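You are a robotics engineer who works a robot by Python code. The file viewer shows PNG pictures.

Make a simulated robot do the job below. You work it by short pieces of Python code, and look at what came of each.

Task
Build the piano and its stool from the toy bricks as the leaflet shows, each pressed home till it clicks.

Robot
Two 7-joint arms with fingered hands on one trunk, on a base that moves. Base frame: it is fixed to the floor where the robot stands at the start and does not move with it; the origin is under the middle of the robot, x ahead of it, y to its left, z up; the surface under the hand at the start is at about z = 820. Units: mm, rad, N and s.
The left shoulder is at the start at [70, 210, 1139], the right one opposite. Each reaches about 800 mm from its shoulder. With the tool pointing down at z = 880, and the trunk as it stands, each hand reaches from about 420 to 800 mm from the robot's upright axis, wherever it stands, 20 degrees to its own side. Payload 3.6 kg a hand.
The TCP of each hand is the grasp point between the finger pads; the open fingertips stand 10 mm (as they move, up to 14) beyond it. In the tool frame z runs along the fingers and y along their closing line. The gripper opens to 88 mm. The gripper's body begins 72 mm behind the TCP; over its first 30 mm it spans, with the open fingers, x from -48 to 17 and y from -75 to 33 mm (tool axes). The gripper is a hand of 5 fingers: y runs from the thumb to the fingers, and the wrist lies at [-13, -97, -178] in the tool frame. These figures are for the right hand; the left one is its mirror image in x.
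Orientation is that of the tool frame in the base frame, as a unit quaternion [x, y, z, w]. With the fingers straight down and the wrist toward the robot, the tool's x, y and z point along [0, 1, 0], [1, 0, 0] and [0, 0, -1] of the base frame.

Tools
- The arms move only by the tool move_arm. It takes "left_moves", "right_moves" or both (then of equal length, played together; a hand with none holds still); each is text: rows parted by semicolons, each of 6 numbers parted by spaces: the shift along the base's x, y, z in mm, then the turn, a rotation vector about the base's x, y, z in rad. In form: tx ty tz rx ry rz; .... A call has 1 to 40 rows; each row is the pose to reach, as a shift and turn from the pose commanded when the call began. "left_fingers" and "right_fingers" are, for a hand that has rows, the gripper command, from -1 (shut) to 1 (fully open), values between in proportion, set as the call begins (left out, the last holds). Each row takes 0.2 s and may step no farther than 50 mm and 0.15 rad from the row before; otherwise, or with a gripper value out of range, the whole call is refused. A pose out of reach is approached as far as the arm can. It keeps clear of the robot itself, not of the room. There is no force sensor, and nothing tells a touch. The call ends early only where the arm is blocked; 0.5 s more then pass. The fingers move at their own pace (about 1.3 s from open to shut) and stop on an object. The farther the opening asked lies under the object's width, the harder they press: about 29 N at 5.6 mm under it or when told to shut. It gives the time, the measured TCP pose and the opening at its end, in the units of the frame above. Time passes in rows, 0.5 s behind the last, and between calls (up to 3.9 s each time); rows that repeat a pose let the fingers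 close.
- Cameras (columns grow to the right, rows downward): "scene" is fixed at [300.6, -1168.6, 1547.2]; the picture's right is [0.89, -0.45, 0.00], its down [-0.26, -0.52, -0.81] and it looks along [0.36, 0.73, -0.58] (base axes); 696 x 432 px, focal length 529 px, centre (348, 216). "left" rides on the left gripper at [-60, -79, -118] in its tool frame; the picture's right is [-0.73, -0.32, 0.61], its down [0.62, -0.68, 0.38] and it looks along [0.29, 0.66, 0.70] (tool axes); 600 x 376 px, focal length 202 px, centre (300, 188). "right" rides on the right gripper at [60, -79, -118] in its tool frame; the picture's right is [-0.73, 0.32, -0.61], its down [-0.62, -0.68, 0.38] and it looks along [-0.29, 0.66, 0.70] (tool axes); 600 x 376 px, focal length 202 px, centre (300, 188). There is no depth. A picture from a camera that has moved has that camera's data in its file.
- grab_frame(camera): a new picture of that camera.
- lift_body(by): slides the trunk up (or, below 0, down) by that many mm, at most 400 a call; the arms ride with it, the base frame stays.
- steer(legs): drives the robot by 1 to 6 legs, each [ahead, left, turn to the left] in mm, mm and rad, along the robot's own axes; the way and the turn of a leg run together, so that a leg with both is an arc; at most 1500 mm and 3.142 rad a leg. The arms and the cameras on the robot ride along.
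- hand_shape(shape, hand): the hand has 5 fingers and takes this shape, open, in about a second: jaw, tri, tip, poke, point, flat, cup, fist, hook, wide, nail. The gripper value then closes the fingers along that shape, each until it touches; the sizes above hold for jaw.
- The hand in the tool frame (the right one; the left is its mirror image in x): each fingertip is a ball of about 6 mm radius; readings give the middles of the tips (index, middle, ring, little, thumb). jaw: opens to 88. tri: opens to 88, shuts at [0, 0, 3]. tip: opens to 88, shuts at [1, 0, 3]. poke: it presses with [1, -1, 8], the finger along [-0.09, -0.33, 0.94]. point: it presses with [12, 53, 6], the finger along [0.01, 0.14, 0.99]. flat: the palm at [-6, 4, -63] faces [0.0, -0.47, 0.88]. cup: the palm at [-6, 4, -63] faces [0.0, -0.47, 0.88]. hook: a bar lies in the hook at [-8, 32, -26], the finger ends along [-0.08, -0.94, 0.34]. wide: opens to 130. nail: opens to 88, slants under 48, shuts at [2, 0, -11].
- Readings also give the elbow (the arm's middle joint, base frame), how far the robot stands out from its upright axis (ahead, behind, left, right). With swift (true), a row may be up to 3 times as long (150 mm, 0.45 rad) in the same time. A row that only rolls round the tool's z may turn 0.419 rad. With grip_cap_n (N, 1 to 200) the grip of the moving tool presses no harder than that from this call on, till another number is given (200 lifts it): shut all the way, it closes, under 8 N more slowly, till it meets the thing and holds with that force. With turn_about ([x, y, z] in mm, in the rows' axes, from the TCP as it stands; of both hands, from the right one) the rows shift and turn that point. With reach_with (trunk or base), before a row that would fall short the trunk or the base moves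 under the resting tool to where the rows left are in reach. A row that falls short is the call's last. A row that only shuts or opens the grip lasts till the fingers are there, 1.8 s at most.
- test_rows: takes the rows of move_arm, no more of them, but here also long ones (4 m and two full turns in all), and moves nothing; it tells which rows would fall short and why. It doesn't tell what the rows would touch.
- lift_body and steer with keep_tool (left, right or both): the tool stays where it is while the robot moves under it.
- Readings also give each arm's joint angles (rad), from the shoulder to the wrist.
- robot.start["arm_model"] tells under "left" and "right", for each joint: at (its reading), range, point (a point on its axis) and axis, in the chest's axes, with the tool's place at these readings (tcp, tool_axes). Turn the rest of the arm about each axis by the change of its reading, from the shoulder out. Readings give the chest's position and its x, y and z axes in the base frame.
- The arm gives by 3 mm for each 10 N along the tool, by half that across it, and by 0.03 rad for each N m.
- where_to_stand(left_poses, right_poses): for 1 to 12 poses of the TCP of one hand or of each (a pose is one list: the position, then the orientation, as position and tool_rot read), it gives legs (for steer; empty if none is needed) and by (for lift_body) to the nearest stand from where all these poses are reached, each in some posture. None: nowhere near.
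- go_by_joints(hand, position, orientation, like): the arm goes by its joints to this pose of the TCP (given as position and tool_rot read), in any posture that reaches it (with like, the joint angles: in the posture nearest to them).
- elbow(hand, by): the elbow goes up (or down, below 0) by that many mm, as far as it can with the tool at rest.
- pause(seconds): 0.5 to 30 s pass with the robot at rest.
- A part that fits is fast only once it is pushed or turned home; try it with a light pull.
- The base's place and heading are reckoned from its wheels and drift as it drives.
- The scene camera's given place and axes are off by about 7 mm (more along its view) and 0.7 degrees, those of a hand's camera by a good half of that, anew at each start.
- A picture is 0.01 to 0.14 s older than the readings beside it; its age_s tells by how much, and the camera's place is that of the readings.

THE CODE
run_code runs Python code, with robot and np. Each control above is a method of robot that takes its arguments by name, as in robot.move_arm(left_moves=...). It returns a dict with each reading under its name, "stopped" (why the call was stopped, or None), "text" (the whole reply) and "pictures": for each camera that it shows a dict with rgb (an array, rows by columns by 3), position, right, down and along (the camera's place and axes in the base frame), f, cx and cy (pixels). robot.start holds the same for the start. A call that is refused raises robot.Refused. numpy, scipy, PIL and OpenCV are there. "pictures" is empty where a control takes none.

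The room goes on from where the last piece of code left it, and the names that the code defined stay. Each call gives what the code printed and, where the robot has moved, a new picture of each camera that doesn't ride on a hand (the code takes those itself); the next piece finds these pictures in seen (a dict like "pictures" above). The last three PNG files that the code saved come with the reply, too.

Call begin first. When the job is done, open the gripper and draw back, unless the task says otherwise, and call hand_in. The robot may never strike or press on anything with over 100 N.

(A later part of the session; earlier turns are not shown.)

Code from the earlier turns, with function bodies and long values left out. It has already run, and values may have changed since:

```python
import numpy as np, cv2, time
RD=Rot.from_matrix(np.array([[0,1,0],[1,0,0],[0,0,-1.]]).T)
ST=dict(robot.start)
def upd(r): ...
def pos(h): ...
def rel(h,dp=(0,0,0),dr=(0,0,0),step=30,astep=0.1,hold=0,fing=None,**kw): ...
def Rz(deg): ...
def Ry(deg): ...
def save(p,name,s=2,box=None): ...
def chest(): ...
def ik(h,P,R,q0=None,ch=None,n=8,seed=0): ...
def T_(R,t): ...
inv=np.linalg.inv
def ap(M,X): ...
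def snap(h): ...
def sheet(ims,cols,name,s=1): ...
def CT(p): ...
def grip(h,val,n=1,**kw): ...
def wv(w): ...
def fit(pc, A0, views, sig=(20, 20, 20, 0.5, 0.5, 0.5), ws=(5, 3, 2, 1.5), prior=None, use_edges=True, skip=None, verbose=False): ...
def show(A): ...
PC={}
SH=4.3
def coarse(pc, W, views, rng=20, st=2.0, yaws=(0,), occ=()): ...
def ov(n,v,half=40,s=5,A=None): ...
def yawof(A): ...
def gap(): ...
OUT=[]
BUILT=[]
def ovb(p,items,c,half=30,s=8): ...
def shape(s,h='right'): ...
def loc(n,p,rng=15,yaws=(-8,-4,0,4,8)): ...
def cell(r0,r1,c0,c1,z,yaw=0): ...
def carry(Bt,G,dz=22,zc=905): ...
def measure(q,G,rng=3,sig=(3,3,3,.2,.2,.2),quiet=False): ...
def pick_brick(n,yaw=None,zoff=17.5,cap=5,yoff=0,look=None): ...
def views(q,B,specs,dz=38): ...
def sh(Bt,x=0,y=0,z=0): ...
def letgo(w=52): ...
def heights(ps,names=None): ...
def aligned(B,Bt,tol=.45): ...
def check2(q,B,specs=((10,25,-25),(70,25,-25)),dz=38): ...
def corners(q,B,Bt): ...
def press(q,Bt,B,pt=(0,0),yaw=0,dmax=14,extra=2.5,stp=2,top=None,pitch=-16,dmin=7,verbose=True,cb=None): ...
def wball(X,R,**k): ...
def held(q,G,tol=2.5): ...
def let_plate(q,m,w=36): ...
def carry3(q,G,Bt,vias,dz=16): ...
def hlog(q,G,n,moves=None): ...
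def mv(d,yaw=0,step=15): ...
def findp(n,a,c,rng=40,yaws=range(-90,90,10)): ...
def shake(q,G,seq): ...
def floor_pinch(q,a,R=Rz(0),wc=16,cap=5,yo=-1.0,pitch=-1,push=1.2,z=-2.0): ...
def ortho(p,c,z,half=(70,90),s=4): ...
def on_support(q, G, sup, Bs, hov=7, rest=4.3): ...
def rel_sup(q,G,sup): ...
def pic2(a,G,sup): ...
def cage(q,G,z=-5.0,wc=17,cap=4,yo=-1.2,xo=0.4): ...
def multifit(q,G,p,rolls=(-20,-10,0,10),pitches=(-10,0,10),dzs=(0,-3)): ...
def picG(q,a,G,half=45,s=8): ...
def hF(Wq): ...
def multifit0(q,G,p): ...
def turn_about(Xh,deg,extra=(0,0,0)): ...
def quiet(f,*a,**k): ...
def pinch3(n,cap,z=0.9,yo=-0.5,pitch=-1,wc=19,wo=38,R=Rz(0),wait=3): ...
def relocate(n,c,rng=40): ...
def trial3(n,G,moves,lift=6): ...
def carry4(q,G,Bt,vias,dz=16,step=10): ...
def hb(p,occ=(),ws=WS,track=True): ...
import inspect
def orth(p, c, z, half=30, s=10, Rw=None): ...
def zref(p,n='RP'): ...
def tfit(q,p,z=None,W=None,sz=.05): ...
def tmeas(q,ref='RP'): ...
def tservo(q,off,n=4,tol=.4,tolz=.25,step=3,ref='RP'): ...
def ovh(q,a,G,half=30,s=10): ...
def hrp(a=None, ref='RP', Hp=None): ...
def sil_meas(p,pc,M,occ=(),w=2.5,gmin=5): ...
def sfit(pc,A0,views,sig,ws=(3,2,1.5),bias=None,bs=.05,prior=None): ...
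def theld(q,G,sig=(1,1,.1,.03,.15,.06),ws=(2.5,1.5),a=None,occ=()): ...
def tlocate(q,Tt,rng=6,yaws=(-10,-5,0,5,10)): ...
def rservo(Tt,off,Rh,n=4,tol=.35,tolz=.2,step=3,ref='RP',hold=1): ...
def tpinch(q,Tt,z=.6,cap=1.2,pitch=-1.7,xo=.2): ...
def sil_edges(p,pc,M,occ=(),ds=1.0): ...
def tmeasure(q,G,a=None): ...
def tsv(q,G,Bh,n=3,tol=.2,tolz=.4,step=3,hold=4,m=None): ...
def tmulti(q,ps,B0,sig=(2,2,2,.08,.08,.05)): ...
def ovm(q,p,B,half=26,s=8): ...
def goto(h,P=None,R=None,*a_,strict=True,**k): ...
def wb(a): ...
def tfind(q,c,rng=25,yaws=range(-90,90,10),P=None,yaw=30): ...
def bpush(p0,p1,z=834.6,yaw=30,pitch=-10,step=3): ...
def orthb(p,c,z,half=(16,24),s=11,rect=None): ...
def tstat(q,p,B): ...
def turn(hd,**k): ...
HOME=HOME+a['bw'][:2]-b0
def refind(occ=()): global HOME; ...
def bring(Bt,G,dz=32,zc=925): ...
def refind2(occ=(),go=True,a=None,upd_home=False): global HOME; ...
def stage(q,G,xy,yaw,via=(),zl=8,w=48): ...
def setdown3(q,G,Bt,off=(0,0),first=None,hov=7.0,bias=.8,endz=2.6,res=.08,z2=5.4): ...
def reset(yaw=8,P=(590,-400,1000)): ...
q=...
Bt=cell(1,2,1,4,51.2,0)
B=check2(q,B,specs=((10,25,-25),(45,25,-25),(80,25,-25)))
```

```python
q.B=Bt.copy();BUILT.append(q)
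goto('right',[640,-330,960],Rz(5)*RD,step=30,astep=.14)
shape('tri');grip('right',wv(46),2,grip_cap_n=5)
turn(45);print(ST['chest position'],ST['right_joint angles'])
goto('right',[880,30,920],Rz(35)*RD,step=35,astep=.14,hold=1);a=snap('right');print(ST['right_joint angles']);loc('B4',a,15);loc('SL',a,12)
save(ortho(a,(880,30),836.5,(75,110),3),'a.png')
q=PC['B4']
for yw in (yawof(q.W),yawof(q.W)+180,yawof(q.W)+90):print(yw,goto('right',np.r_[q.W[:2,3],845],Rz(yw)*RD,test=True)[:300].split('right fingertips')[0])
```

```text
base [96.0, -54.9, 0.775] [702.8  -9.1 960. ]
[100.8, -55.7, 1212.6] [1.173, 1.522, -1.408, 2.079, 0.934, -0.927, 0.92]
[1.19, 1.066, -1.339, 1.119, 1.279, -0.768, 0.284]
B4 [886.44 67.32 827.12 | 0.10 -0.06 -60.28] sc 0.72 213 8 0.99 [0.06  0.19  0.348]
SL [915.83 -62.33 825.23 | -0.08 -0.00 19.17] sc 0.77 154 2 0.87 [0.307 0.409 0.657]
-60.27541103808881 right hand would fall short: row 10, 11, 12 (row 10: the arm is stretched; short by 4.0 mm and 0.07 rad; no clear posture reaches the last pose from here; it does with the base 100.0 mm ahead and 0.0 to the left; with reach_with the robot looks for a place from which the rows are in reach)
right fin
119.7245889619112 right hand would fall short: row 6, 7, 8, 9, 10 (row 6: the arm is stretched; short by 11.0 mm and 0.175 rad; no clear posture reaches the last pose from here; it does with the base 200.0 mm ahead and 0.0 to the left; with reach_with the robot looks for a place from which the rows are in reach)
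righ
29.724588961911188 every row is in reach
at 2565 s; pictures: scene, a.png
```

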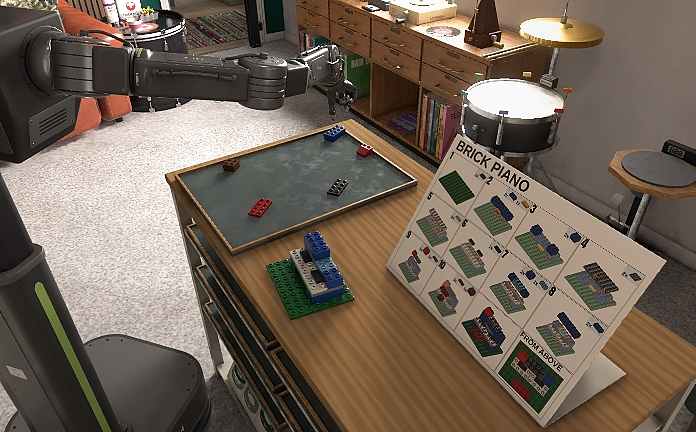

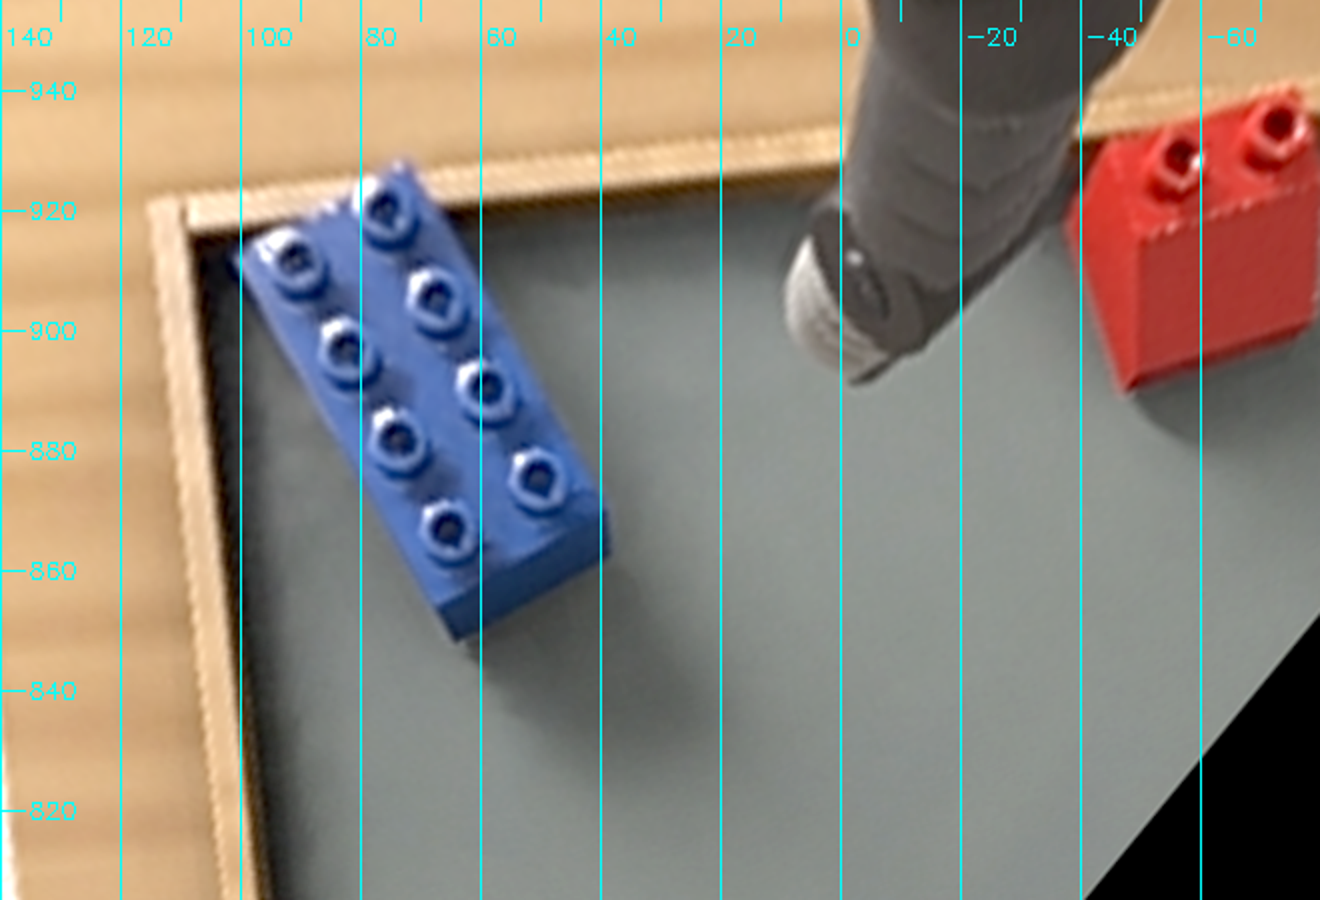

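```python
c,Rc=chest()
for dz in (0,-50,-90):
  for hd in (45,55):
    Rc2=Rz(hd-44.4).as_matrix()@Rc
    for P,yw in [(np.r_[q.W[:2,3],845],-60),(np.r_[q.W[:2,3],885],-60),([916,-62,845],-71),([916,-62,845],109)]:
        o=ik('right',P,Rz(yw)*RD,ST['right_joint angles'],ch=(c+[0,0,dz],Rc2),n=1)[0];print(dz,hd,np.round(P),yw,o[0],o[1],o[2].round(2),o[3].round(0))
print(pos('left'),ST['left_elbow'])
```

```text
0 45 [886.  67. 845.] -60 32.2 0.11 [ 1.27  0.35 -1.76  0.2   1.14 -1.31  1.85] [ 552.  -12. 1119.]
0 45 [886.  67. 885.] -60 23.1 0.05 [ 1.35  0.35 -1.85  0.2   1.22 -1.36  1.81] [ 557.   -9. 1138.]
0 45 [916 -62 845] -71 27.5 0.12 [ 1.25  0.55 -1.81  0.2   1.25 -1.29  1.84] [ 576.  -69. 1118.]
0 45 [916 -62 845] 109 74.1 0.09 [ 1.18  0.83 -1.5   0.19  2.36 -1.32 -1.94] [ 592. -152. 1126.]
0 55 [886.  67. 845.] -60 8.3 0.1 [ 1.24  0.55 -1.76  0.2   1.21 -1.31  1.83] [ 571.   13. 1116.]
0 55 [886.  67. 885.] -60 0.1 0.03 [ 1.35  0.62 -1.9   0.33  1.3  -1.38  1.85] [ 586.    0. 1144.]
0 55 [916 -62 845] -71 8.3 0.13 [ 1.19  0.76 -1.74  0.2   1.27 -1.29  1.81] [ 594.  -47. 1116.]
0 55 [916 -62 845] 109 62.9 0.05 [ 1.05  1.03 -1.4   0.19  2.43 -1.37 -1.99] [ 606. -133. 1125.]
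-50 45 [886.  67. 845.] -60 21.1 0.04 [ 1.37  0.35 -1.91  0.2   1.28 -1.37  1.8 ] [ 558.   -8. 1092.]
-50 45 [886.  67. 885.] -60 14.7 0.0 [ 1.46  0.34 -2.18  0.2   1.54 -1.41  1.77] [ 561.   -6. 1112.]
-50 45 [916 -62 845] -71 16.3 0.04 [ 1.34  0.56 -1.85  0.2   1.27 -1.37  1.79] [ 582.  -66. 1092.]
-50 45 [916 -62 845] 109 64.1 0.01 [ 1.28  0.85 -1.54  0.19  2.34 -1.4  -1.9 ] [ 597. -153. 1098.]
-50 55 [886.  67. 845.] -60 0.0 0.02 [ 1.4   0.66 -2.    0.42  1.37 -1.39  1.89] [ 592.   -9. 1106.]
-50 55 [886.  67. 885.] -60 0.0 0.0 [ 1.58  0.71 -2.25  0.59  1.52 -1.41  1.94] [ 602.  -23. 1146.]
-50 55 [916 -62 845] -71 0.0 0.04 [ 1.36  0.87 -1.95  0.42  1.37 -1.38  1.87] [ 610.  -73. 1106.]
-50 55 [916 -62 845] 109 52.7 0.0 [ 1.27  1.06 -2.02  0.22  2.86 -1.41 -1.98] [ 612. -136. 1099.]
-90 45 [886.  67. 845.] -60 14.7 0.0 [ 1.46  0.34 -2.18  0.2   1.54 -1.41  1.77] [ 561.   -6. 1072.]
-90 45 [886.  67. 885.] -60 11.1 0.0 [ 1.59  0.34 -2.57  0.28  1.89 -1.41  1.76] [ 567.  -11. 1102.]
-90 45 [916 -62 845] -71 9.8 0.0 [ 1.45  0.55 -2.14  0.2   1.53 -1.41  1.75] [ 586.  -65. 1072.]
-90 45 [916 -62 845] 109 58.3 0.0 [ 1.46  0.86 -2.18  0.23  2.86 -1.41 -1.9 ] [ 601. -157. 1080.]
-90 55 [886.  67. 845.] -60 0.0 0.0 [ 1.58  0.71 -2.25  0.59  1.52 -1.41  1.94] [ 602.  -23. 1106.]
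-90 55 [886.  67. 885.] -60 0.1 0.0 [ 1.75  0.7  -2.49  0.67  1.68 -1.41  1.94] [ 603.  -26. 1142.]
-90 55 [916 -62 845] -71 0.0 0.0 [ 1.57  0.94 -2.19  0.59  1.47 -1.41  1.92] [ 617.  -91. 1104.]
-90 55 [916 -62 845] 109 47.9 0.0 [ 1.45  1.12 -2.17  0.32  2.86 -1.41 -1.93] [ 615. -147. 1086.]
[ 260.6  500.9 1180.4] [-103.9, 411.8, 1311.7]
at 2565 s; pictures: none, as the robot has not moved
```

```python
goto('right',[860,40,905],Rz(35)*Ry(-16)*RD,step=20,astep=.14)
shape('poke');upd(robot.move_arm(right_moves='0 0 0 0 0 0;0 0 0 0 0 0;0 0 0 0 0 0',grip_cap_n=200))
def ballto(q,X,R,n=2,step=6,tol=.6,hold=3):
    # X in the piece frame; relative servo by the picture
    for i in range(n+1):
        a=snap('right');quiet(loc,q.name,a,4,(-3,0,3));W=T_(Rz(yawof(q.W)),q.W[:3,3]);b=ap(inv(W),wb(a));d=W[:3,:3]@(np.array(X)-b);print('  ball in piece',b.round(1),show(q.W))
        if np.linalg.norm(d)<tol or i==n:break
        rel('right',d,step=step,hold=hold)
    return a
q=PC['B4'];R=Rz(35)*Ry(-16)
wball(ap(q.W,[0,-16,19.2+22]),R,step=15,hold=2)
a=ballto(q,[0,-16,19.2+13],R,n=1);a=ballto(q,[0,-16,19.2+7],R,n=2,step=2.5);print(ST['right_joint angles'])
sheet([ov('B4',a,45,7)],1,'a.png')
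```

```text
ball in piece [  1.2 -16.   45.3] [886.99 67.93 825.39 | 0.13 -0.18 -60.46]
  ball in piece [ -0.6 -16.4  31. ] [886.96 67.75 826.70 | 0.06 -0.23 -60.32]
  ball in piece [ -0.6 -16.4  31. ] [886.95 67.76 826.70 | 0.07 -0.23 -60.32]
  ball in piece [ -0.8 -16.4  26.5] [888.70 67.14 825.98 | 0.07 -0.23 -59.70]
  ball in piece [ -0.5 -16.5  26.9] [888.71 67.16 825.85 | 0.08 -0.23 -59.68]
[0.977, 1.037, -1.361, 1.18, 0.674, -0.36, 0.888]
at 2574 s; pictures: scene, a.png
```

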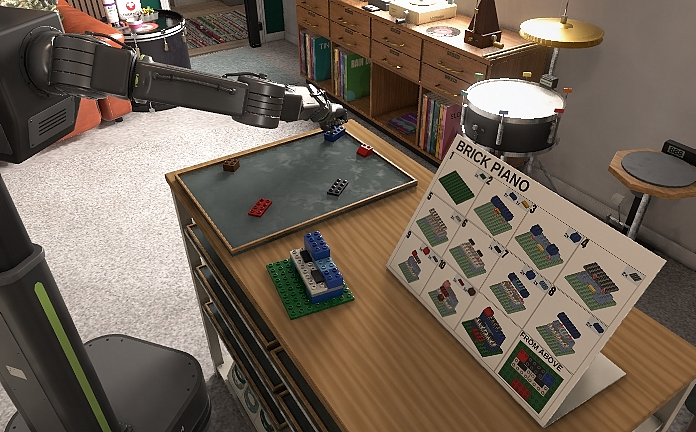

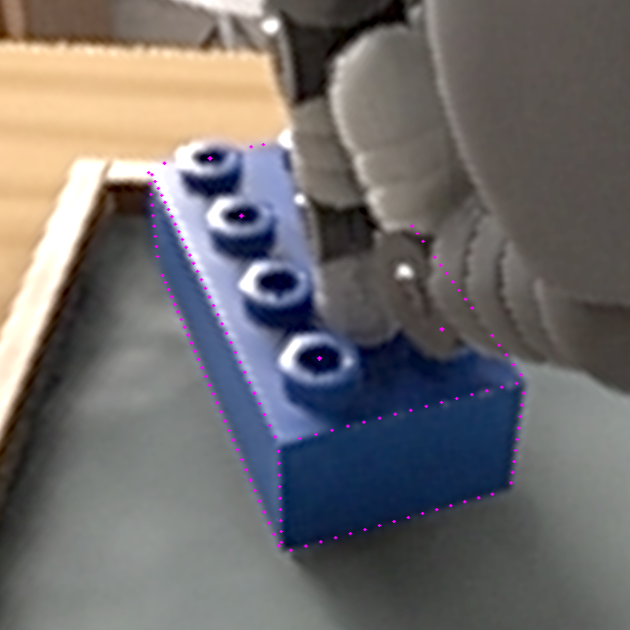

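```python
def drag(q,legs,Xl,hz,step=5,tol=7):
    for d in legs:
        d=np.array(d,float);a=snap('right');b=ap(inv(T_(Rz(yawof(q.W)),q.W[:3,3])),wb(a));dz=np.clip(hz-b[2],-1,1)*.7 if abs(hz-b[2])>.6 else 0
        rel('right',[d[0],d[1],dz],step=step,hold=1);a=snap('right');y0=yawof(q.W);best=None;bw=wb(a);Cb=inv(CT(a))
        for dy in range(-30,31,5):
            Rr=Rz(y0+dy);c=bw-Rr.apply([Xl[0],Xl[1],0]);A,sc=coarse(q,T_(Rr,[c[0],c[1],bw[2]-hz]),[(a,Cb)],6,1.5,(0,))
            if best is None or sc>best[1]:best=(A,sc)
        A,inf=fit(q,best[0],[(a,Cb,[])],sig=(5,5,2.5,.02,.02,.2),ws=(3,2,1.5));q.W=A;b=ap(inv(T_(Rz(yawof(A)),A[:3,3])),bw)
        print(show(A),'sc %.2f'%best[1],inf['ns'],inf['inl'],'ball',b.round(1))
        if inf['inl']<.8 or np.hypot(*(b[:2]-Xl[:2]))>tol:print('STOP');break
    return a
a=drag(q,[(-14,-7),(-25,-8),(-30,-4),(-25,-6)],np.array([0,-17.]),26.5)
sheet([ov('B4',a,45,7)],1,'a.png')
```

```text
[877.96 63.34 826.79 | 0.38 -0.90 -59.44] sc 0.75 4 0.97 ball [ -0.6 -17.5  26.7]
[851.47 53.03 825.88 | 0.49 -0.82 -60.63] sc 0.70 3 0.97 ball [ -1.2 -19.1  27.3]
[825.35 48.65 824.84 | 0.49 -0.94 -63.97] sc 0.68 2 0.94 ball [ -1.7 -19.1  26. ]
[797.37 42.50 827.37 | 0.61 -0.90 -65.42] sc 0.65 2 0.95 ball [ -1.7 -19.5  26.4]
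at 2582 s; pictures: scene, a.png
```

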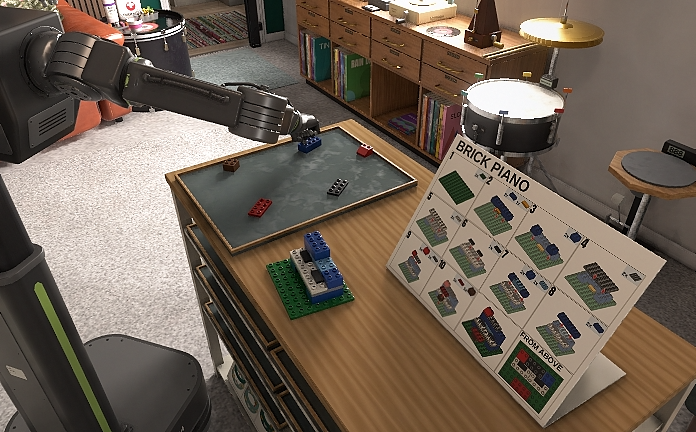

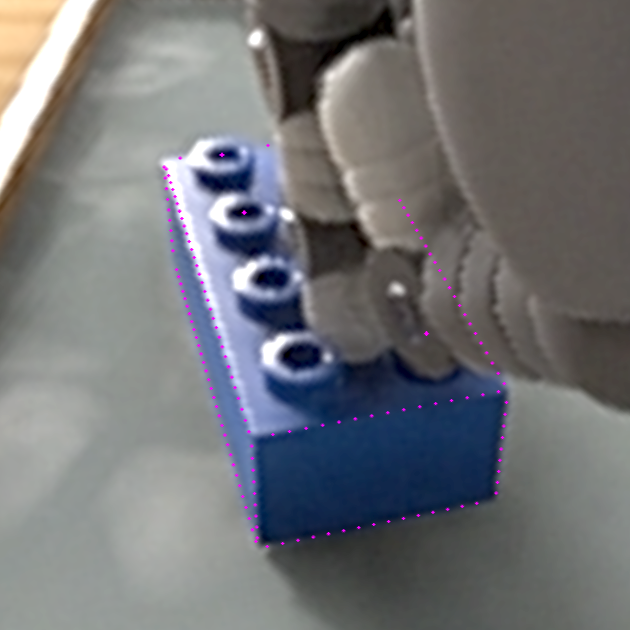

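```python
a=drag(q,[(-22,-14),(-14,-18),(-6,-20),(0,-18),(4,-16)],np.array([0,-18.5]),26.3)
rel('right',[0,1.5,1],step=2);rel('right',[0,0,30],step=8,hold=1);a=snap('right');loc('B4',a,4)
sheet([ov('B4',a,45,7)],1,'a.png');print(ST['right_joint angles'])
```

```text
[776.51 27.22 826.58 | 0.47 -0.83 -66.25] sc 0.68 3 0.95 ball [ -1.4 -18.7  26.3]
[758.97 10.29 825.45 | 0.33 -0.93 -66.73] sc 0.71 3 0.95 ball [ -0.7 -18.9  26.3]
[759.04 -5.61 825.72 | 0.31 -1.01 -67.52] sc 0.68 3 0.93 ball [ -0.9 -19.1  25.3]
[757.55 -27.12 827.17 | 0.25 -1.16 -66.68] sc 0.68 1 0.94 ball [ -2.1 -19.4  26.3]
[761.44 -42.23 827.43 | 0.27 -0.99 -65.71] sc 0.72 3 0.93 ball [ -0.5 -18.9  26.1]
B4 [761.59 -42.89 826.58 | 0.16 -0.27 -65.70] sc 0.84 193 6 0.97 [0.077 0.24  0.261]
[0.463, 1.573, -1.091, 1.955, 0.045, -0.51, 1.627]
at 2592 s; pictures: scene, a.png
```

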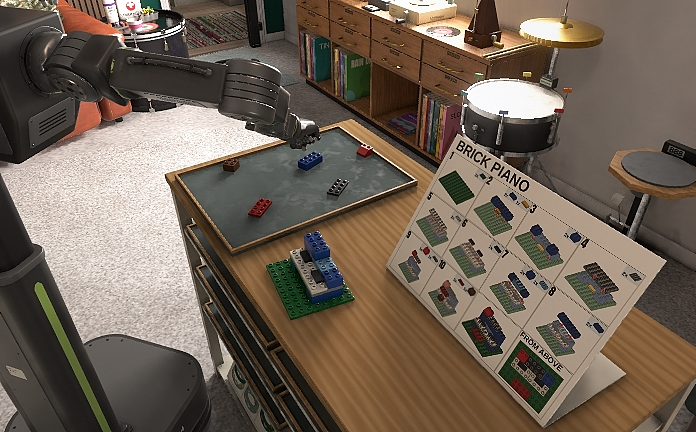

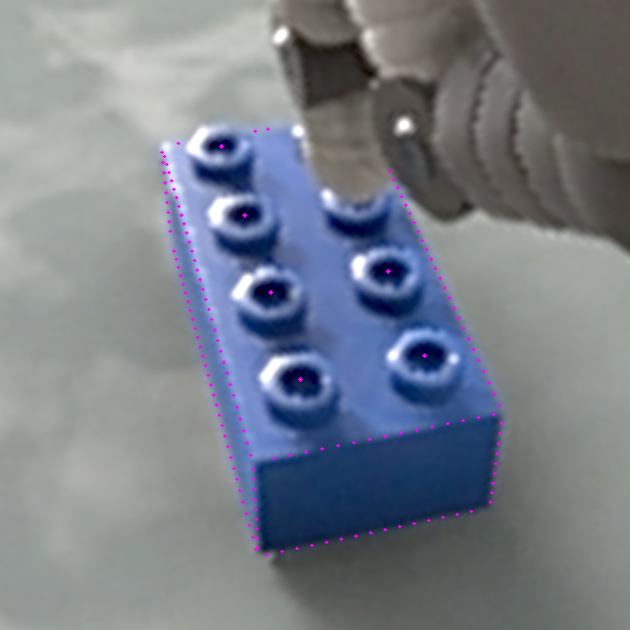

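```python
c,Rc=chest()
for yw in (-66,114):
    for z in (845,890):
        o=ik('right',np.r_[q.W[:2,3],z],Rz(yw)*RD,ST['right_joint angles'],n=1)[0];print(yw,z,o[0],o[1],o[2].round(2),o[3].round(0))
    print(goto('right',np.r_[q.W[:2,3],890],Rz(yw)*RD,test=True)[:300].split('right fingertips')[0])
```

```text
-66 845 0.0 0.06 [ 1.65  0.83 -2.39  1.38  1.37 -1.36  2.56] [ 603. -157. 1210.]
-66 890 0.0 0.03 [ 1.83  0.84 -2.5   1.47  1.44 -1.39  2.55] [ 601. -164. 1246.]
every row is in reach

114 845 0.0 0.31 [ 1.14  1.15 -1.61  1.   -0.76  1.1   1.43] [ 581. -253. 1148.]
114 890 0.0 0.28 [ 1.27  1.22 -1.65  1.11 -0.8   1.14  1.52] [ 579. -269. 1171.]
every row is in reach
at 2592 s; pictures: scene
```

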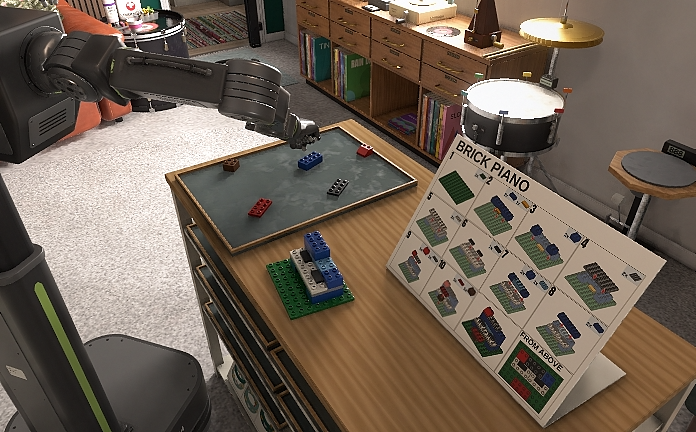

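```python
p0=ap(q.W,[-26,-24,0])[:2];p1=ap(q.W,[10,-15,0])[:2];print(p0,p1)
R=Rz(35)*Ry(-16)
wball([p0[0],p0[1],875],R,step=15,hold=1);wball([p0[0],p0[1],839],R,step=7,hold=1)
rel('right',np.r_[p1-p0,0],step=4);d=(p0-p1)/np.linalg.norm(p0-p1);rel('right',np.r_[d*3,2],step=3);rel('right',[0,0,45],step=10)
goto('right',[790,-65,900],Rz(25)*RD,step=25,astep=.12,hold=1);a=snap('right');findp('B4',a,(770,-58),24,range(-70,20,8))
sheet([ov('B4',a,45,7)],1,'a.png')
```

```text
[729.022 -29.064] [752.037 -58.173]
B4 [780.08 -59.69 825.68 | 0.12 -0.05 -37.10] sc 0.81 219 8 0.89 [0.115 0.075 0.272]
at 2601 s; pictures: scene, a.png
```

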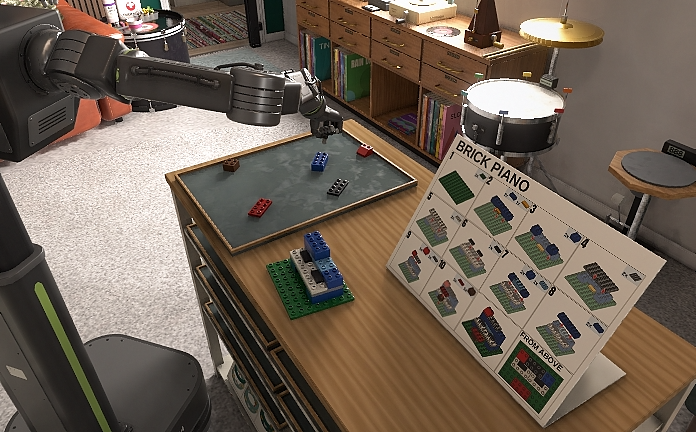

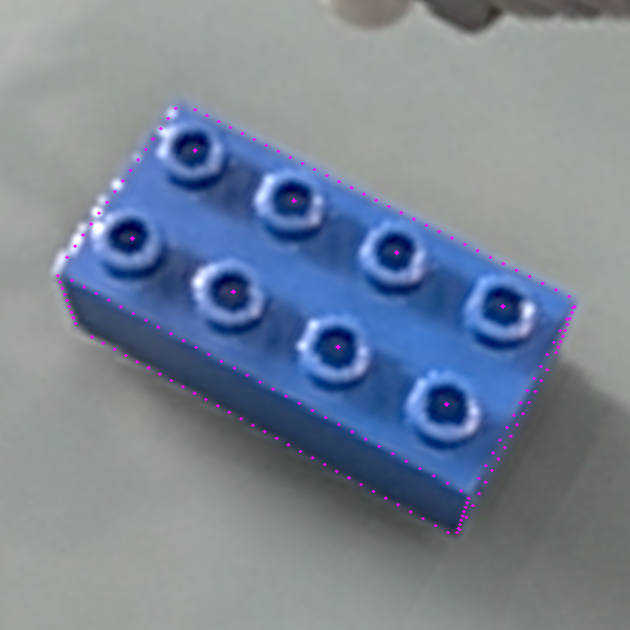

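```python
o=ik('right',np.r_[q.W[:2,3],845],Rz(-37)*RD,ST['right_joint angles'],n=1)[0];print(o[:3])
q,G=pick_brick('B4',zoff=17.3);print(gap(),ST['right_fingertips'],ST['right_joint angles'])
Bt=cell(1,2,5,8,51.2,0)
goto('right',np.r_[pos('right')[:2],880],step=15);goto('right',[700,-90,935],Rz(25)*RD,step=30,astep=.12);print(ST['right_joint angles'])
turn(12)
carry(sh(Bt,0,-3),G,dz=32,zc=935);m=measure(q,G);G=m[1];print(ST['right_joint angles'])
sheet([ovb(m[0],[(b,b.B,(255,255,0)) for b in BUILT]+[(q,m[3],(255,0,255))],np.array([16,-10,60.]),70,5)],1,'b.png')
```

```text
(np.float64(0.0), np.float64(0.11), array([ 1.438,  1.099, -2.018,  1.549,  0.882, -1.302,  2.164]))
B4 [780.75 -59.05 825.28 | 0.10 -0.01 -36.93] sc 0.88 168 7 0.97 [0.151 0.1   0.313]
B4 [780.76 -59.09 825.21 | 0.10 -0.01 -36.94] sc 0.85 167 7 0.97 [0.152 0.1   0.316]
B4 [780.41 -59.42 824.95 | 0.16 0.00 -36.79] sc 0.91 131 6 0.97 [0.175 0.098 0.274]
B4 [779.65 -60.79 825.83 | 0.15 -0.03 -36.71] sc 0.90 134 5 0.96 [0.185 0.091 0.282]
B4 [780.36 -59.92 826.35 | 0.17 -0.09 -36.68] sc 0.92 132 5 0.94 [0.182 0.093 0.277]
hand in piece [-0.23 0.44 18.22 | 0.12 0.21 -0.02]
shut 2610.9 28.5 27.8 [-1.29 -0.64 -18.75 | 1.39 -0.31 -0.78] 4 0.94 [ 19.   18.  -21.8] [3.5 3.2 2. ]
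up8 2611.9 27.5 27.7 [-1.17 -0.36 -18.93 | 1.67 -0.74 -1.44] 4 0.94 [ 19.   18.  -21.7] [3.5 3.2 2.2]
27.7 [[7.6, 19.0, 3.5], [-6.6, 18.0, 3.2], [-20.6, -4.7, -53.9], [-31.4, -5.2, -57.3], [0.8, -21.7, 2.2]] [1.522, 1.105, -2.115, 1.585, 0.901, -1.285, 2.192]
[1.658, 1.733, -1.997, 2.155, 0.777, -0.894, 1.061]
base [97.7, -58.3, 0.223] [ 596.7 -393.9  933.2]
t 2620.8 gap 27.9 G [-1.69 -0.29 -19.27 | 1.65 0.73 -1.78] 4 0.93  B [33.96 -35.09 82.93 | 0.03 1.11 -0.31] 50 0.84 [ 578.  -446.1  819.2   -3.1]
[1.576, 1.785, -1.932, 1.883, 1.061, -0.675, 0.604]
at 2621 s; pictures: scene, a.png, b.png
```

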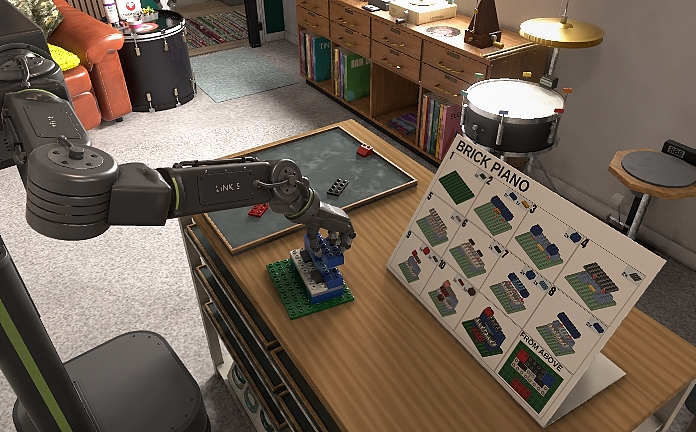

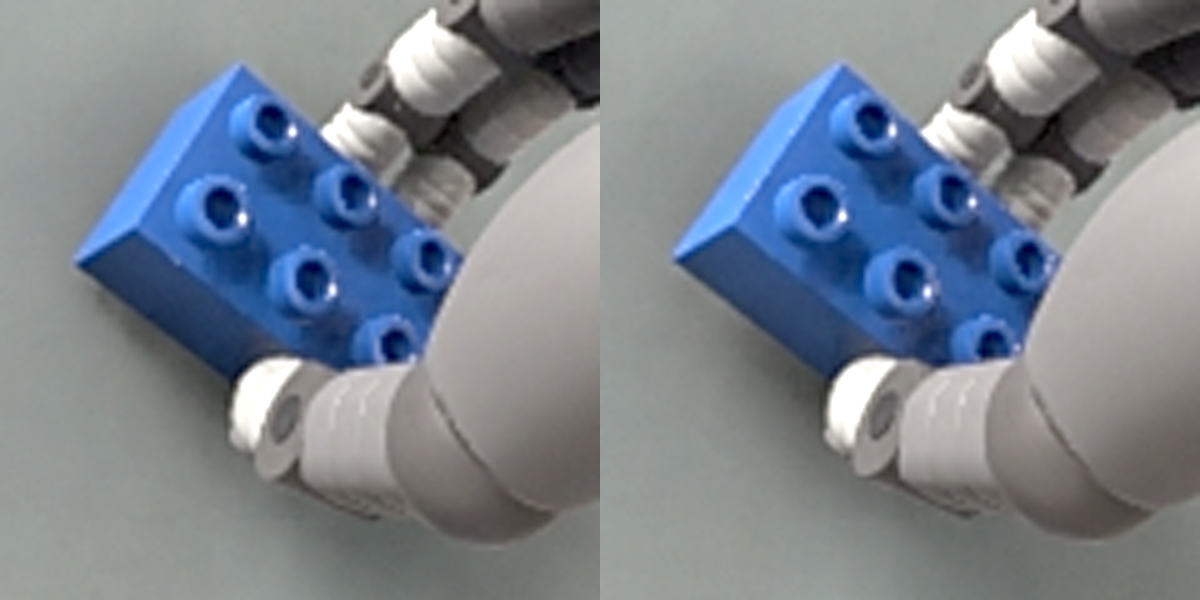

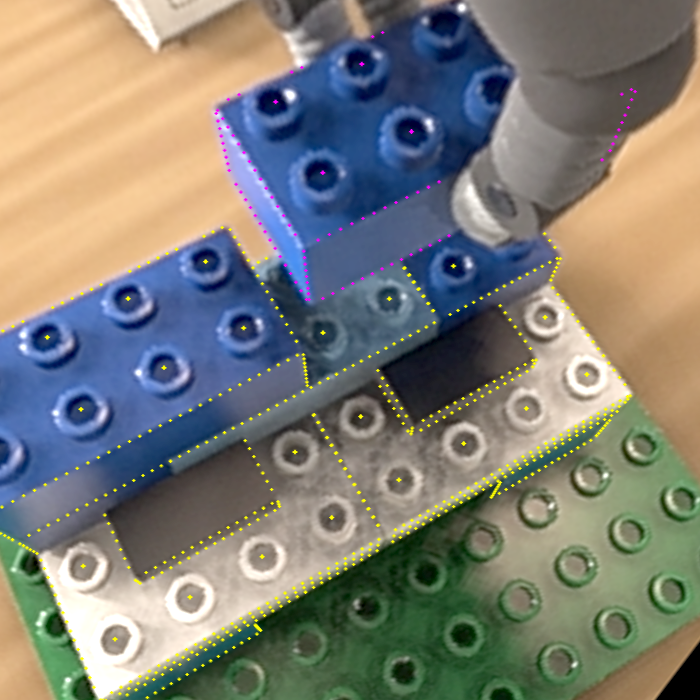

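```python
p,B=setdown3(q,G,Bt,off=(0,-2),first=m[0],z2=5.8);print(show(B),gap())
letgo(46);B=check2(q,sh(Bt,z=3.3));print(aligned(B,Bt));OUT.clear()
```

```text
sv 1 [31.67 -34.40 59.73 | 0.29 0.28 -0.27] [ 576.4 -445.8  817.7   -3. ]
  slip [-0.05 0.10 0.77 | -1.09 -0.36 0.39] 4
  sv 1 [31.87 -33.01 57.22 | -0.45 -0.17 0.09] [ 577.9 -445.3  818.9   -3. ]
  sv 3 [32.09 -32.33 57.67 | 0.12 -0.26 0.14] [ 578.3 -446.3  819.7   -3. ]
  down [31.37 -32.00 56.86 | 0.06 -0.23 0.13] slip [-0.3  0.1  0.4] lag 0.4 [ 578.1 -445.8  819.5   -3. ]
  down [32.24 -31.90 54.96 | -0.01 -0.17 0.15] slip [-0.2  0.1  0.4] lag -0.3 [ 577.5 -445.3  819.2   -3. ]
  down [32.56 -31.99 53.92 | -0.03 -0.21 0.15] slip [-0.1 -0.1  0.9] lag -0.2 [ 576.6 -445.8  818.4   -3. ]
[32.80 -32.37 54.16 | -0.54 -0.58 0.04] 27.9
check [31.84 -31.81 54.70 | -0.35 0.61 0.03] corners(++,+-,-+,--) [3.13 3.53 3.47 3.86] 16 0.94 [ 576.7 -446.4  820.2   -3. ]
True
at 2633 s; pictures: scene, a.png
```

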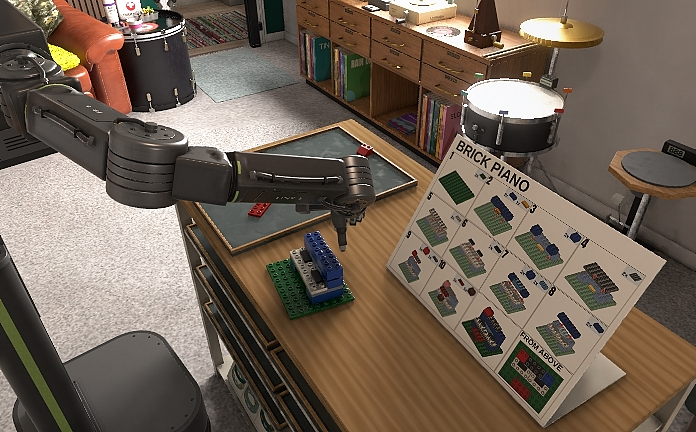

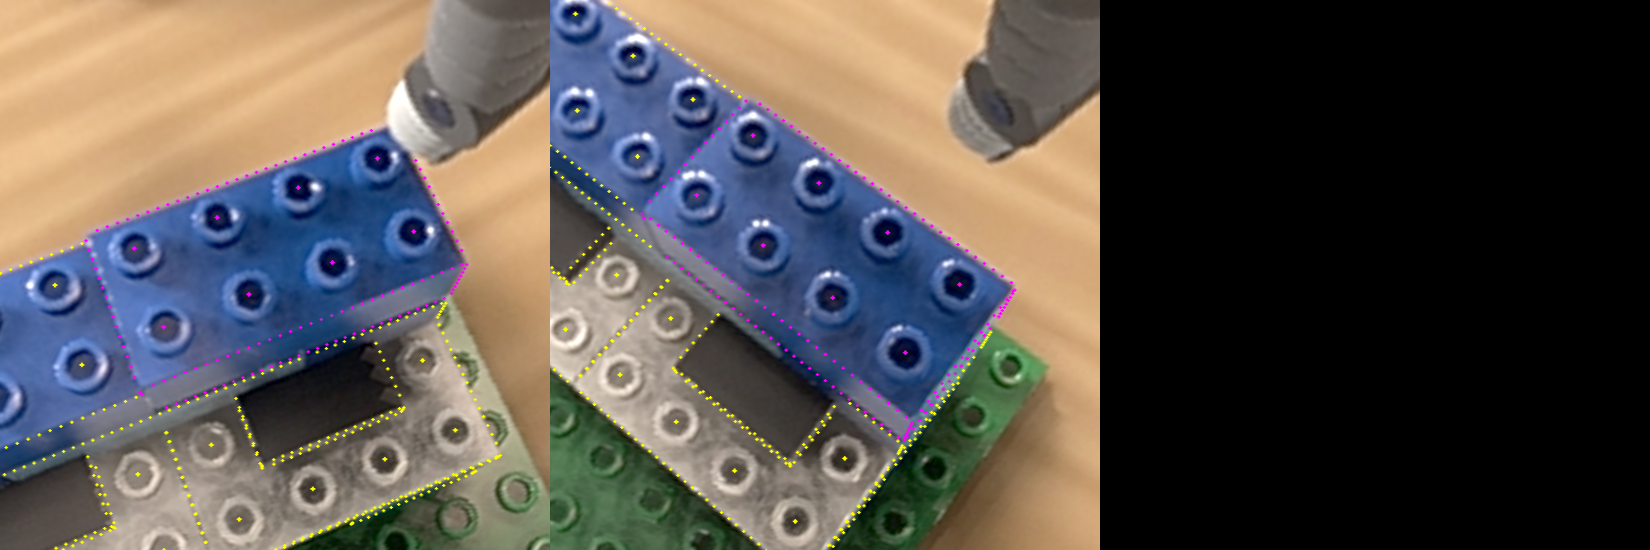

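```python
B=press(q,Bt,B,pt=(0,0),yaw=8,dmax=13,dmin=12,stp=2.5)
B=check2(q,B);cz=corners(q,B,Bt)
if cz[2:].mean()-cz[:2].mean()>1.2:
    B=press(q,Bt,B,pt=(-7,-8 if cz[3]>cz[2] else 8),top=q.h+SH,yaw=8,dmax=10,dmin=8,stp=2.2);B=check2(q,B)
```

```text
cmd 6.5 give 0.3 ball [ 31.7 -33.3  81.2] [4.1 4.1 3.5 3.6] 4 1.0 
cmd 9.0 give 2.8 ball [ 33.4 -32.2  79.7] [3.6 3.6 3.7 3.6] 3 1.0 
cmd 11.5 give 5.0 ball [ 32.6 -32.   79.4] [3.2 3.6 3.7 4.1] 3 1.0 
cmd 14.0 give 6.2 ball [ 35.2 -31.6  79.4] [0.7 2.7 3.5 5.4] 3 1.0 
cmd 16.5 give 8.2 ball [ 33.7 -30.8  78.9] [0.6 1.8 3.5 4.6] 3 0.83 
cmd 19.0 give 10.5 ball [ 33.5 -31.5  78.7] [0.8 1.7 3.5 4.4] 3 1.0 
cmd 21.5 give 11.1 ball [ 31.8 -30.4  77.2] [ 0.6  0.9 -0.   0.3] 3 1.0 
cmd 23.6 give 13.3 ball [ 32.1 -30.7  76.6] [ 0.5  0.9 -0.   0.3] 3 1.0 
max give 13.3 [ 0.7  0.6 -0.  -0.1] 7 plate moved [ 4.3 -4.3 -0.5  1.2]
check [31.57 -32.06 51.77 | -0.69 0.69 0.04] corners(++,+-,-+,--) [-0.    0.76  0.38  1.15] 16 0.69 [ 581.2 -450.6  821.2   -1.6]
at 2659 s; pictures: scene, a.png
```

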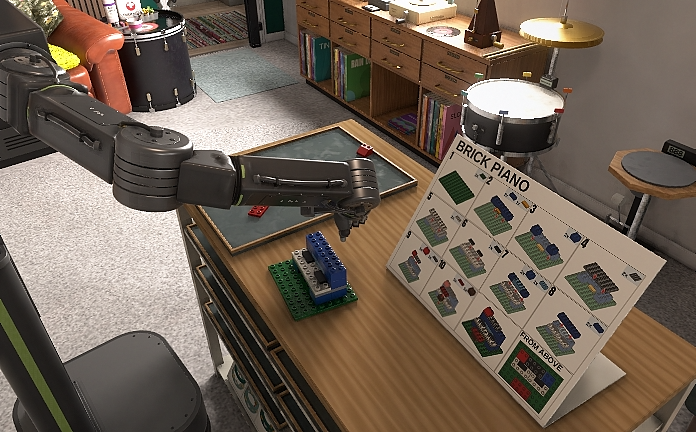

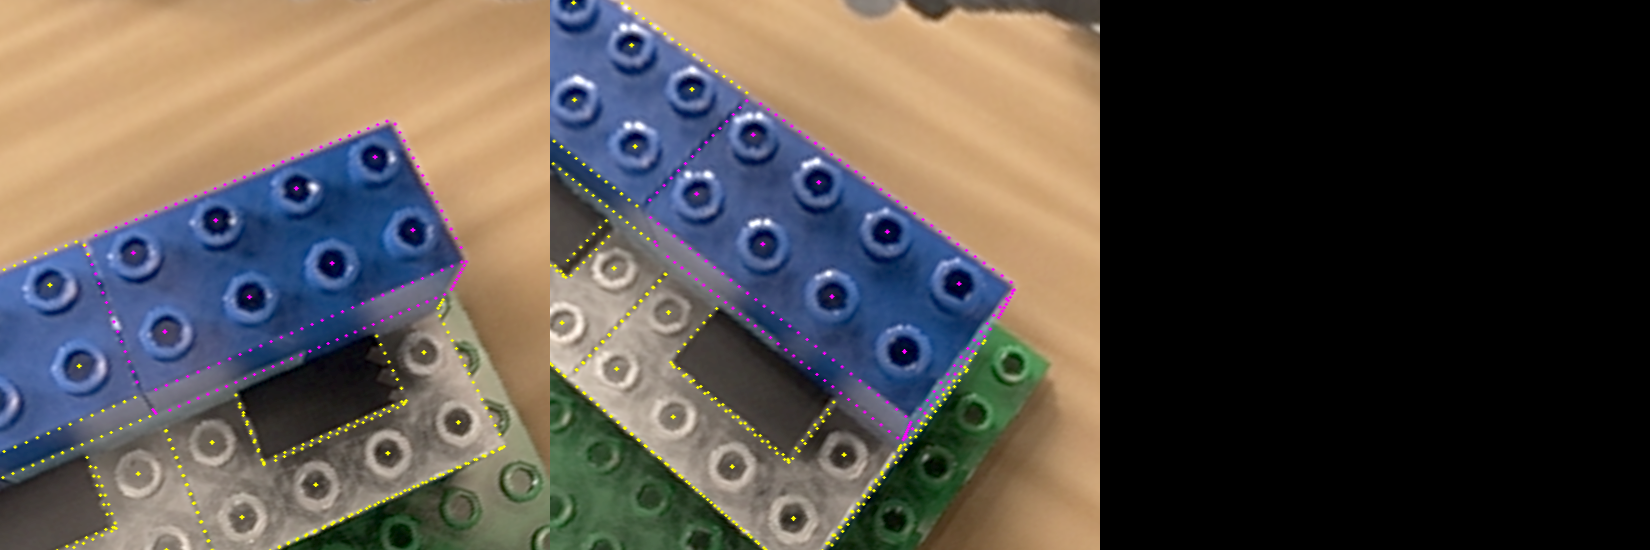

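```python
B=press(q,Bt,B,pt=(0,-16),yaw=8,dmax=14,dmin=13,stp=3)
q.B=Bt.copy();BUILT.append(q)
ps=views(q,cell(1,2,3,6,51.2),[(10,35,-35),(45,35,-30),(80,35,-30)],dz=45);heights(ps,['B3','B4','W1','W2'])
sheet([ovb(p,[(b,b.B,(255,255,0)) for b in BUILT],np.array([20,0,55.]),70,4) for p in ps],3,'a.png');print(ps[-1]['bw'],HOME)
```

```text
cmd 7.0 give 1.0 ball [ 31.6 -48.1  77.1] [ 0.4  0.3 -0.2 -0.2] 5 1.0 
cmd 10.0 give 4.0 ball [ 33.4 -48.8  77.2] [ 0.  -0.  -0.3 -0.3] 5 1.0 
cmd 13.0 give 6.6 ball [ 33.  -49.   76.8] [ 0.2  0.3 -0.3 -0.1] 6 1.0 
cmd 16.0 give 9.2 ball [ 31.2 -47.9  75.5] [ 0.2  0.3 -0.2 -0.1] 5 1.0 
cmd 19.0 give 12.0 ball [ 31.3 -48.7  76.4] [ 0.3  0.2 -0.2 -0.3] 6 1.0 
cmd 21.2 give 14.1 ball [ 31.1 -48.8  76.3] [ 0.2  0.2 -0.2 -0.2] 6 1.0 
max give 14.1 [ 0.1 -0.1 -0.2 -0.4] 8 plate moved [ 3.3 -1.2 -0.1  1.2]
W2 [-0.03 0.02 0.18 | 0.80 -0.52 -0.13] corners [ 0.77 -0.12  0.49 -0.41] 18 0.83 [0.21 0.33 0.49]
W1 [0.02 -0.17 -0.09 | 0.04 -0.61 0.12] corners [ 0.1   0.05 -0.24 -0.28] 17 0.76 [0.21 0.44 0.52]
B3 [0.02 -0.03 0.22 | -0.17 0.02 0.11] corners [0.12 0.3  0.13 0.32] 24 1.0 [0.13 0.18 0.22]
B4 [-0.03 -0.01 -0.08 | -0.01 0.15 0.12] corners [-0.13 -0.11 -0.04 -0.03] 24 0.98 [0.13 0.2  0.23]
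[ 583.447 -451.108  819.349   -0.644] [ 579.916 -438.839]
at 2681 s; pictures: scene, a.png
```

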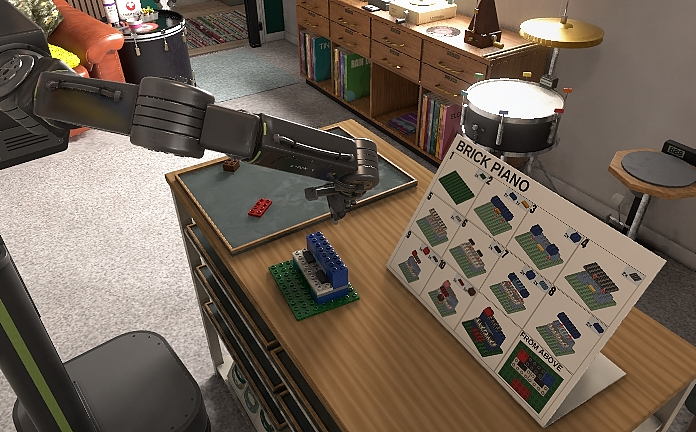

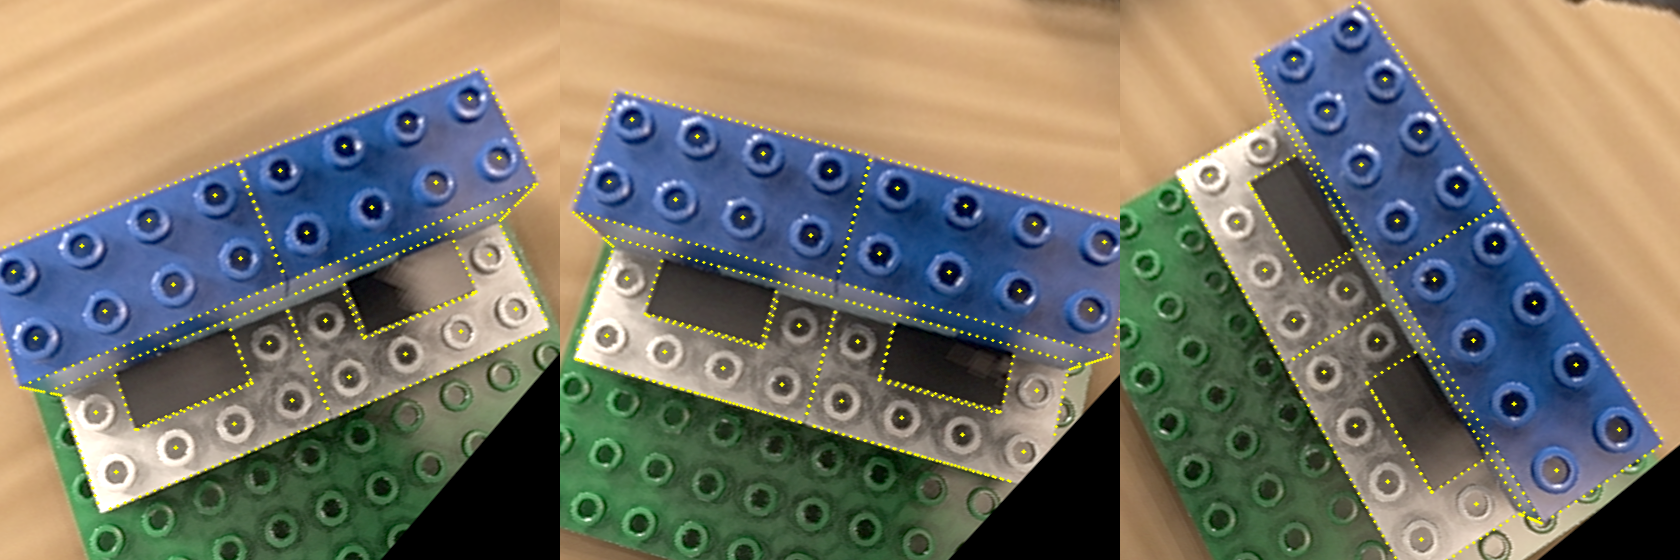

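```python
goto('right',[640,-330,965],Rz(5)*Ry(-16)*RD,step=30,astep=.14)
turn(42);print(ST['chest position'],ST['right_joint angles'])
q=PC['SL'];R=Rz(20)*Ry(-16)
wball([925,-70,900],R,step=35,astep=.14,hold=2);a=snap('right');loc('SL',a,10);print(ST['right_joint angles'],q.V.round(1).tolist())
sheet([ov('SL',a,45,9)],1,'a.png')
```

```text
base [101.0, -56.5, 0.725] [705.  -38.5 965.2]
[100.1, -55.9, 1210.7] [-0.435, 1.203, 0.274, 2.215, 0.55, -0.92, 0.855]
SL [915.84 -59.43 826.18 | 0.06 -0.01 18.47] sc 0.81 132 2 0.93 [0.266 0.102 0.392]
[0.497, 0.965, -0.344, 1.19, 0.682, -0.691, 0.401] [[-15.9, -15.9, 0.0], [15.9, -15.9, 0.0], [15.9, -15.9, 19.2], [0.0, -15.9, 19.2], [-15.9, -15.9, 3.6], [-15.9, 15.9, 0.0], [15.9, 15.9, 0.0], [15.9, 15.9, 19.2], [0.0, 15.9, 19.2], [-15.9, 15.9, 3.6]]
at 2689 s; pictures: scene, a.png
```

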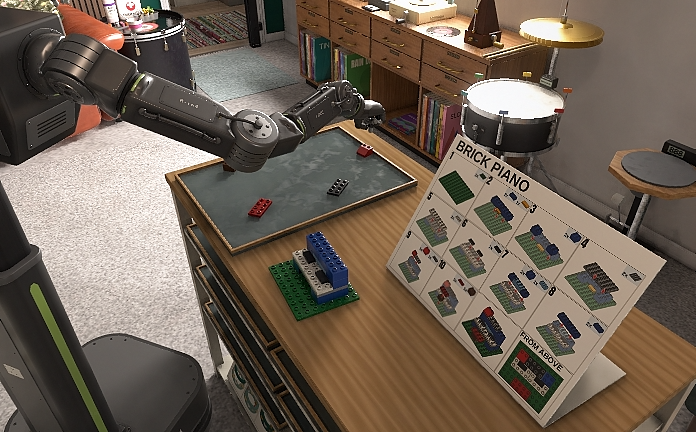

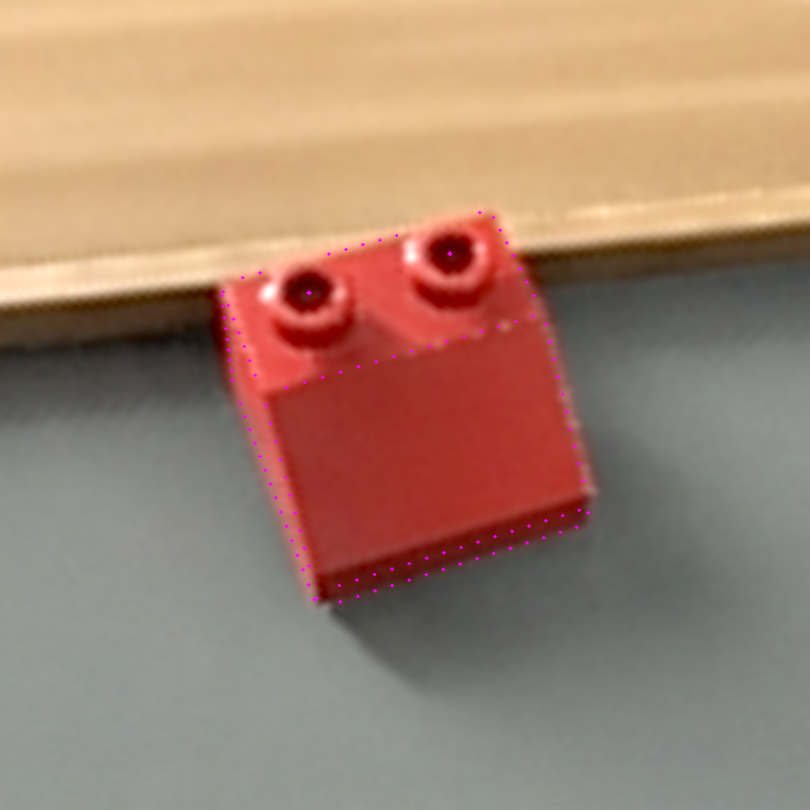

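```python
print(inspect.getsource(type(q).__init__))
a=ballto(q,[24,0,19.2+18],R,n=1,step=12);a=ballto(q,[22,0,19.2+6.9],R,n=2,step=3);print(ST['right_joint angles'])
sheet([ov('SL',a,45,7)],1,'a.png')
```

```text
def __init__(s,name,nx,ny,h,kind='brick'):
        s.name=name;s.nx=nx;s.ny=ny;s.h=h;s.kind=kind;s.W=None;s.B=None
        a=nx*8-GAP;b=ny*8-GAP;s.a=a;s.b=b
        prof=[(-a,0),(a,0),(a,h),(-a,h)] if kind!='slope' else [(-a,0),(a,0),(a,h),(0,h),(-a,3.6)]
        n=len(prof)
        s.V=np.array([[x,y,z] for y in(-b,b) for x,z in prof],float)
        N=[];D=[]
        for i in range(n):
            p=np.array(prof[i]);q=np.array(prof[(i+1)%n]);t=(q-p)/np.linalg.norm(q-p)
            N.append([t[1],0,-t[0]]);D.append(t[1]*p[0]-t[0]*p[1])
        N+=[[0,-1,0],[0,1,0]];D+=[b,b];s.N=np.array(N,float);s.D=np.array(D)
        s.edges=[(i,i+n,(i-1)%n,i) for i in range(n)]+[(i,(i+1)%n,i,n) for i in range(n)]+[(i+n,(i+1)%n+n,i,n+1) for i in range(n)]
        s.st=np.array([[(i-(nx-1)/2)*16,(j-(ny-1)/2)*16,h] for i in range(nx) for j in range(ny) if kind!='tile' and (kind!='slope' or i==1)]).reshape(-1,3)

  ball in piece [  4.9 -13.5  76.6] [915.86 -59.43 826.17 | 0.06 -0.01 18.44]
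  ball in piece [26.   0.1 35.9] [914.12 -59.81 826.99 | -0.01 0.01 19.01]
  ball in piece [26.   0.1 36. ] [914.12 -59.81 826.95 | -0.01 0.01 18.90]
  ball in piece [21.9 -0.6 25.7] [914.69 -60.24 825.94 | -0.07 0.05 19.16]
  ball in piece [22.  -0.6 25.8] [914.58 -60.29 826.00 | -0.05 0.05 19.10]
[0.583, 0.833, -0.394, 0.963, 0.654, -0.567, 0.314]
at 2693 s; pictures: scene, a.png
```

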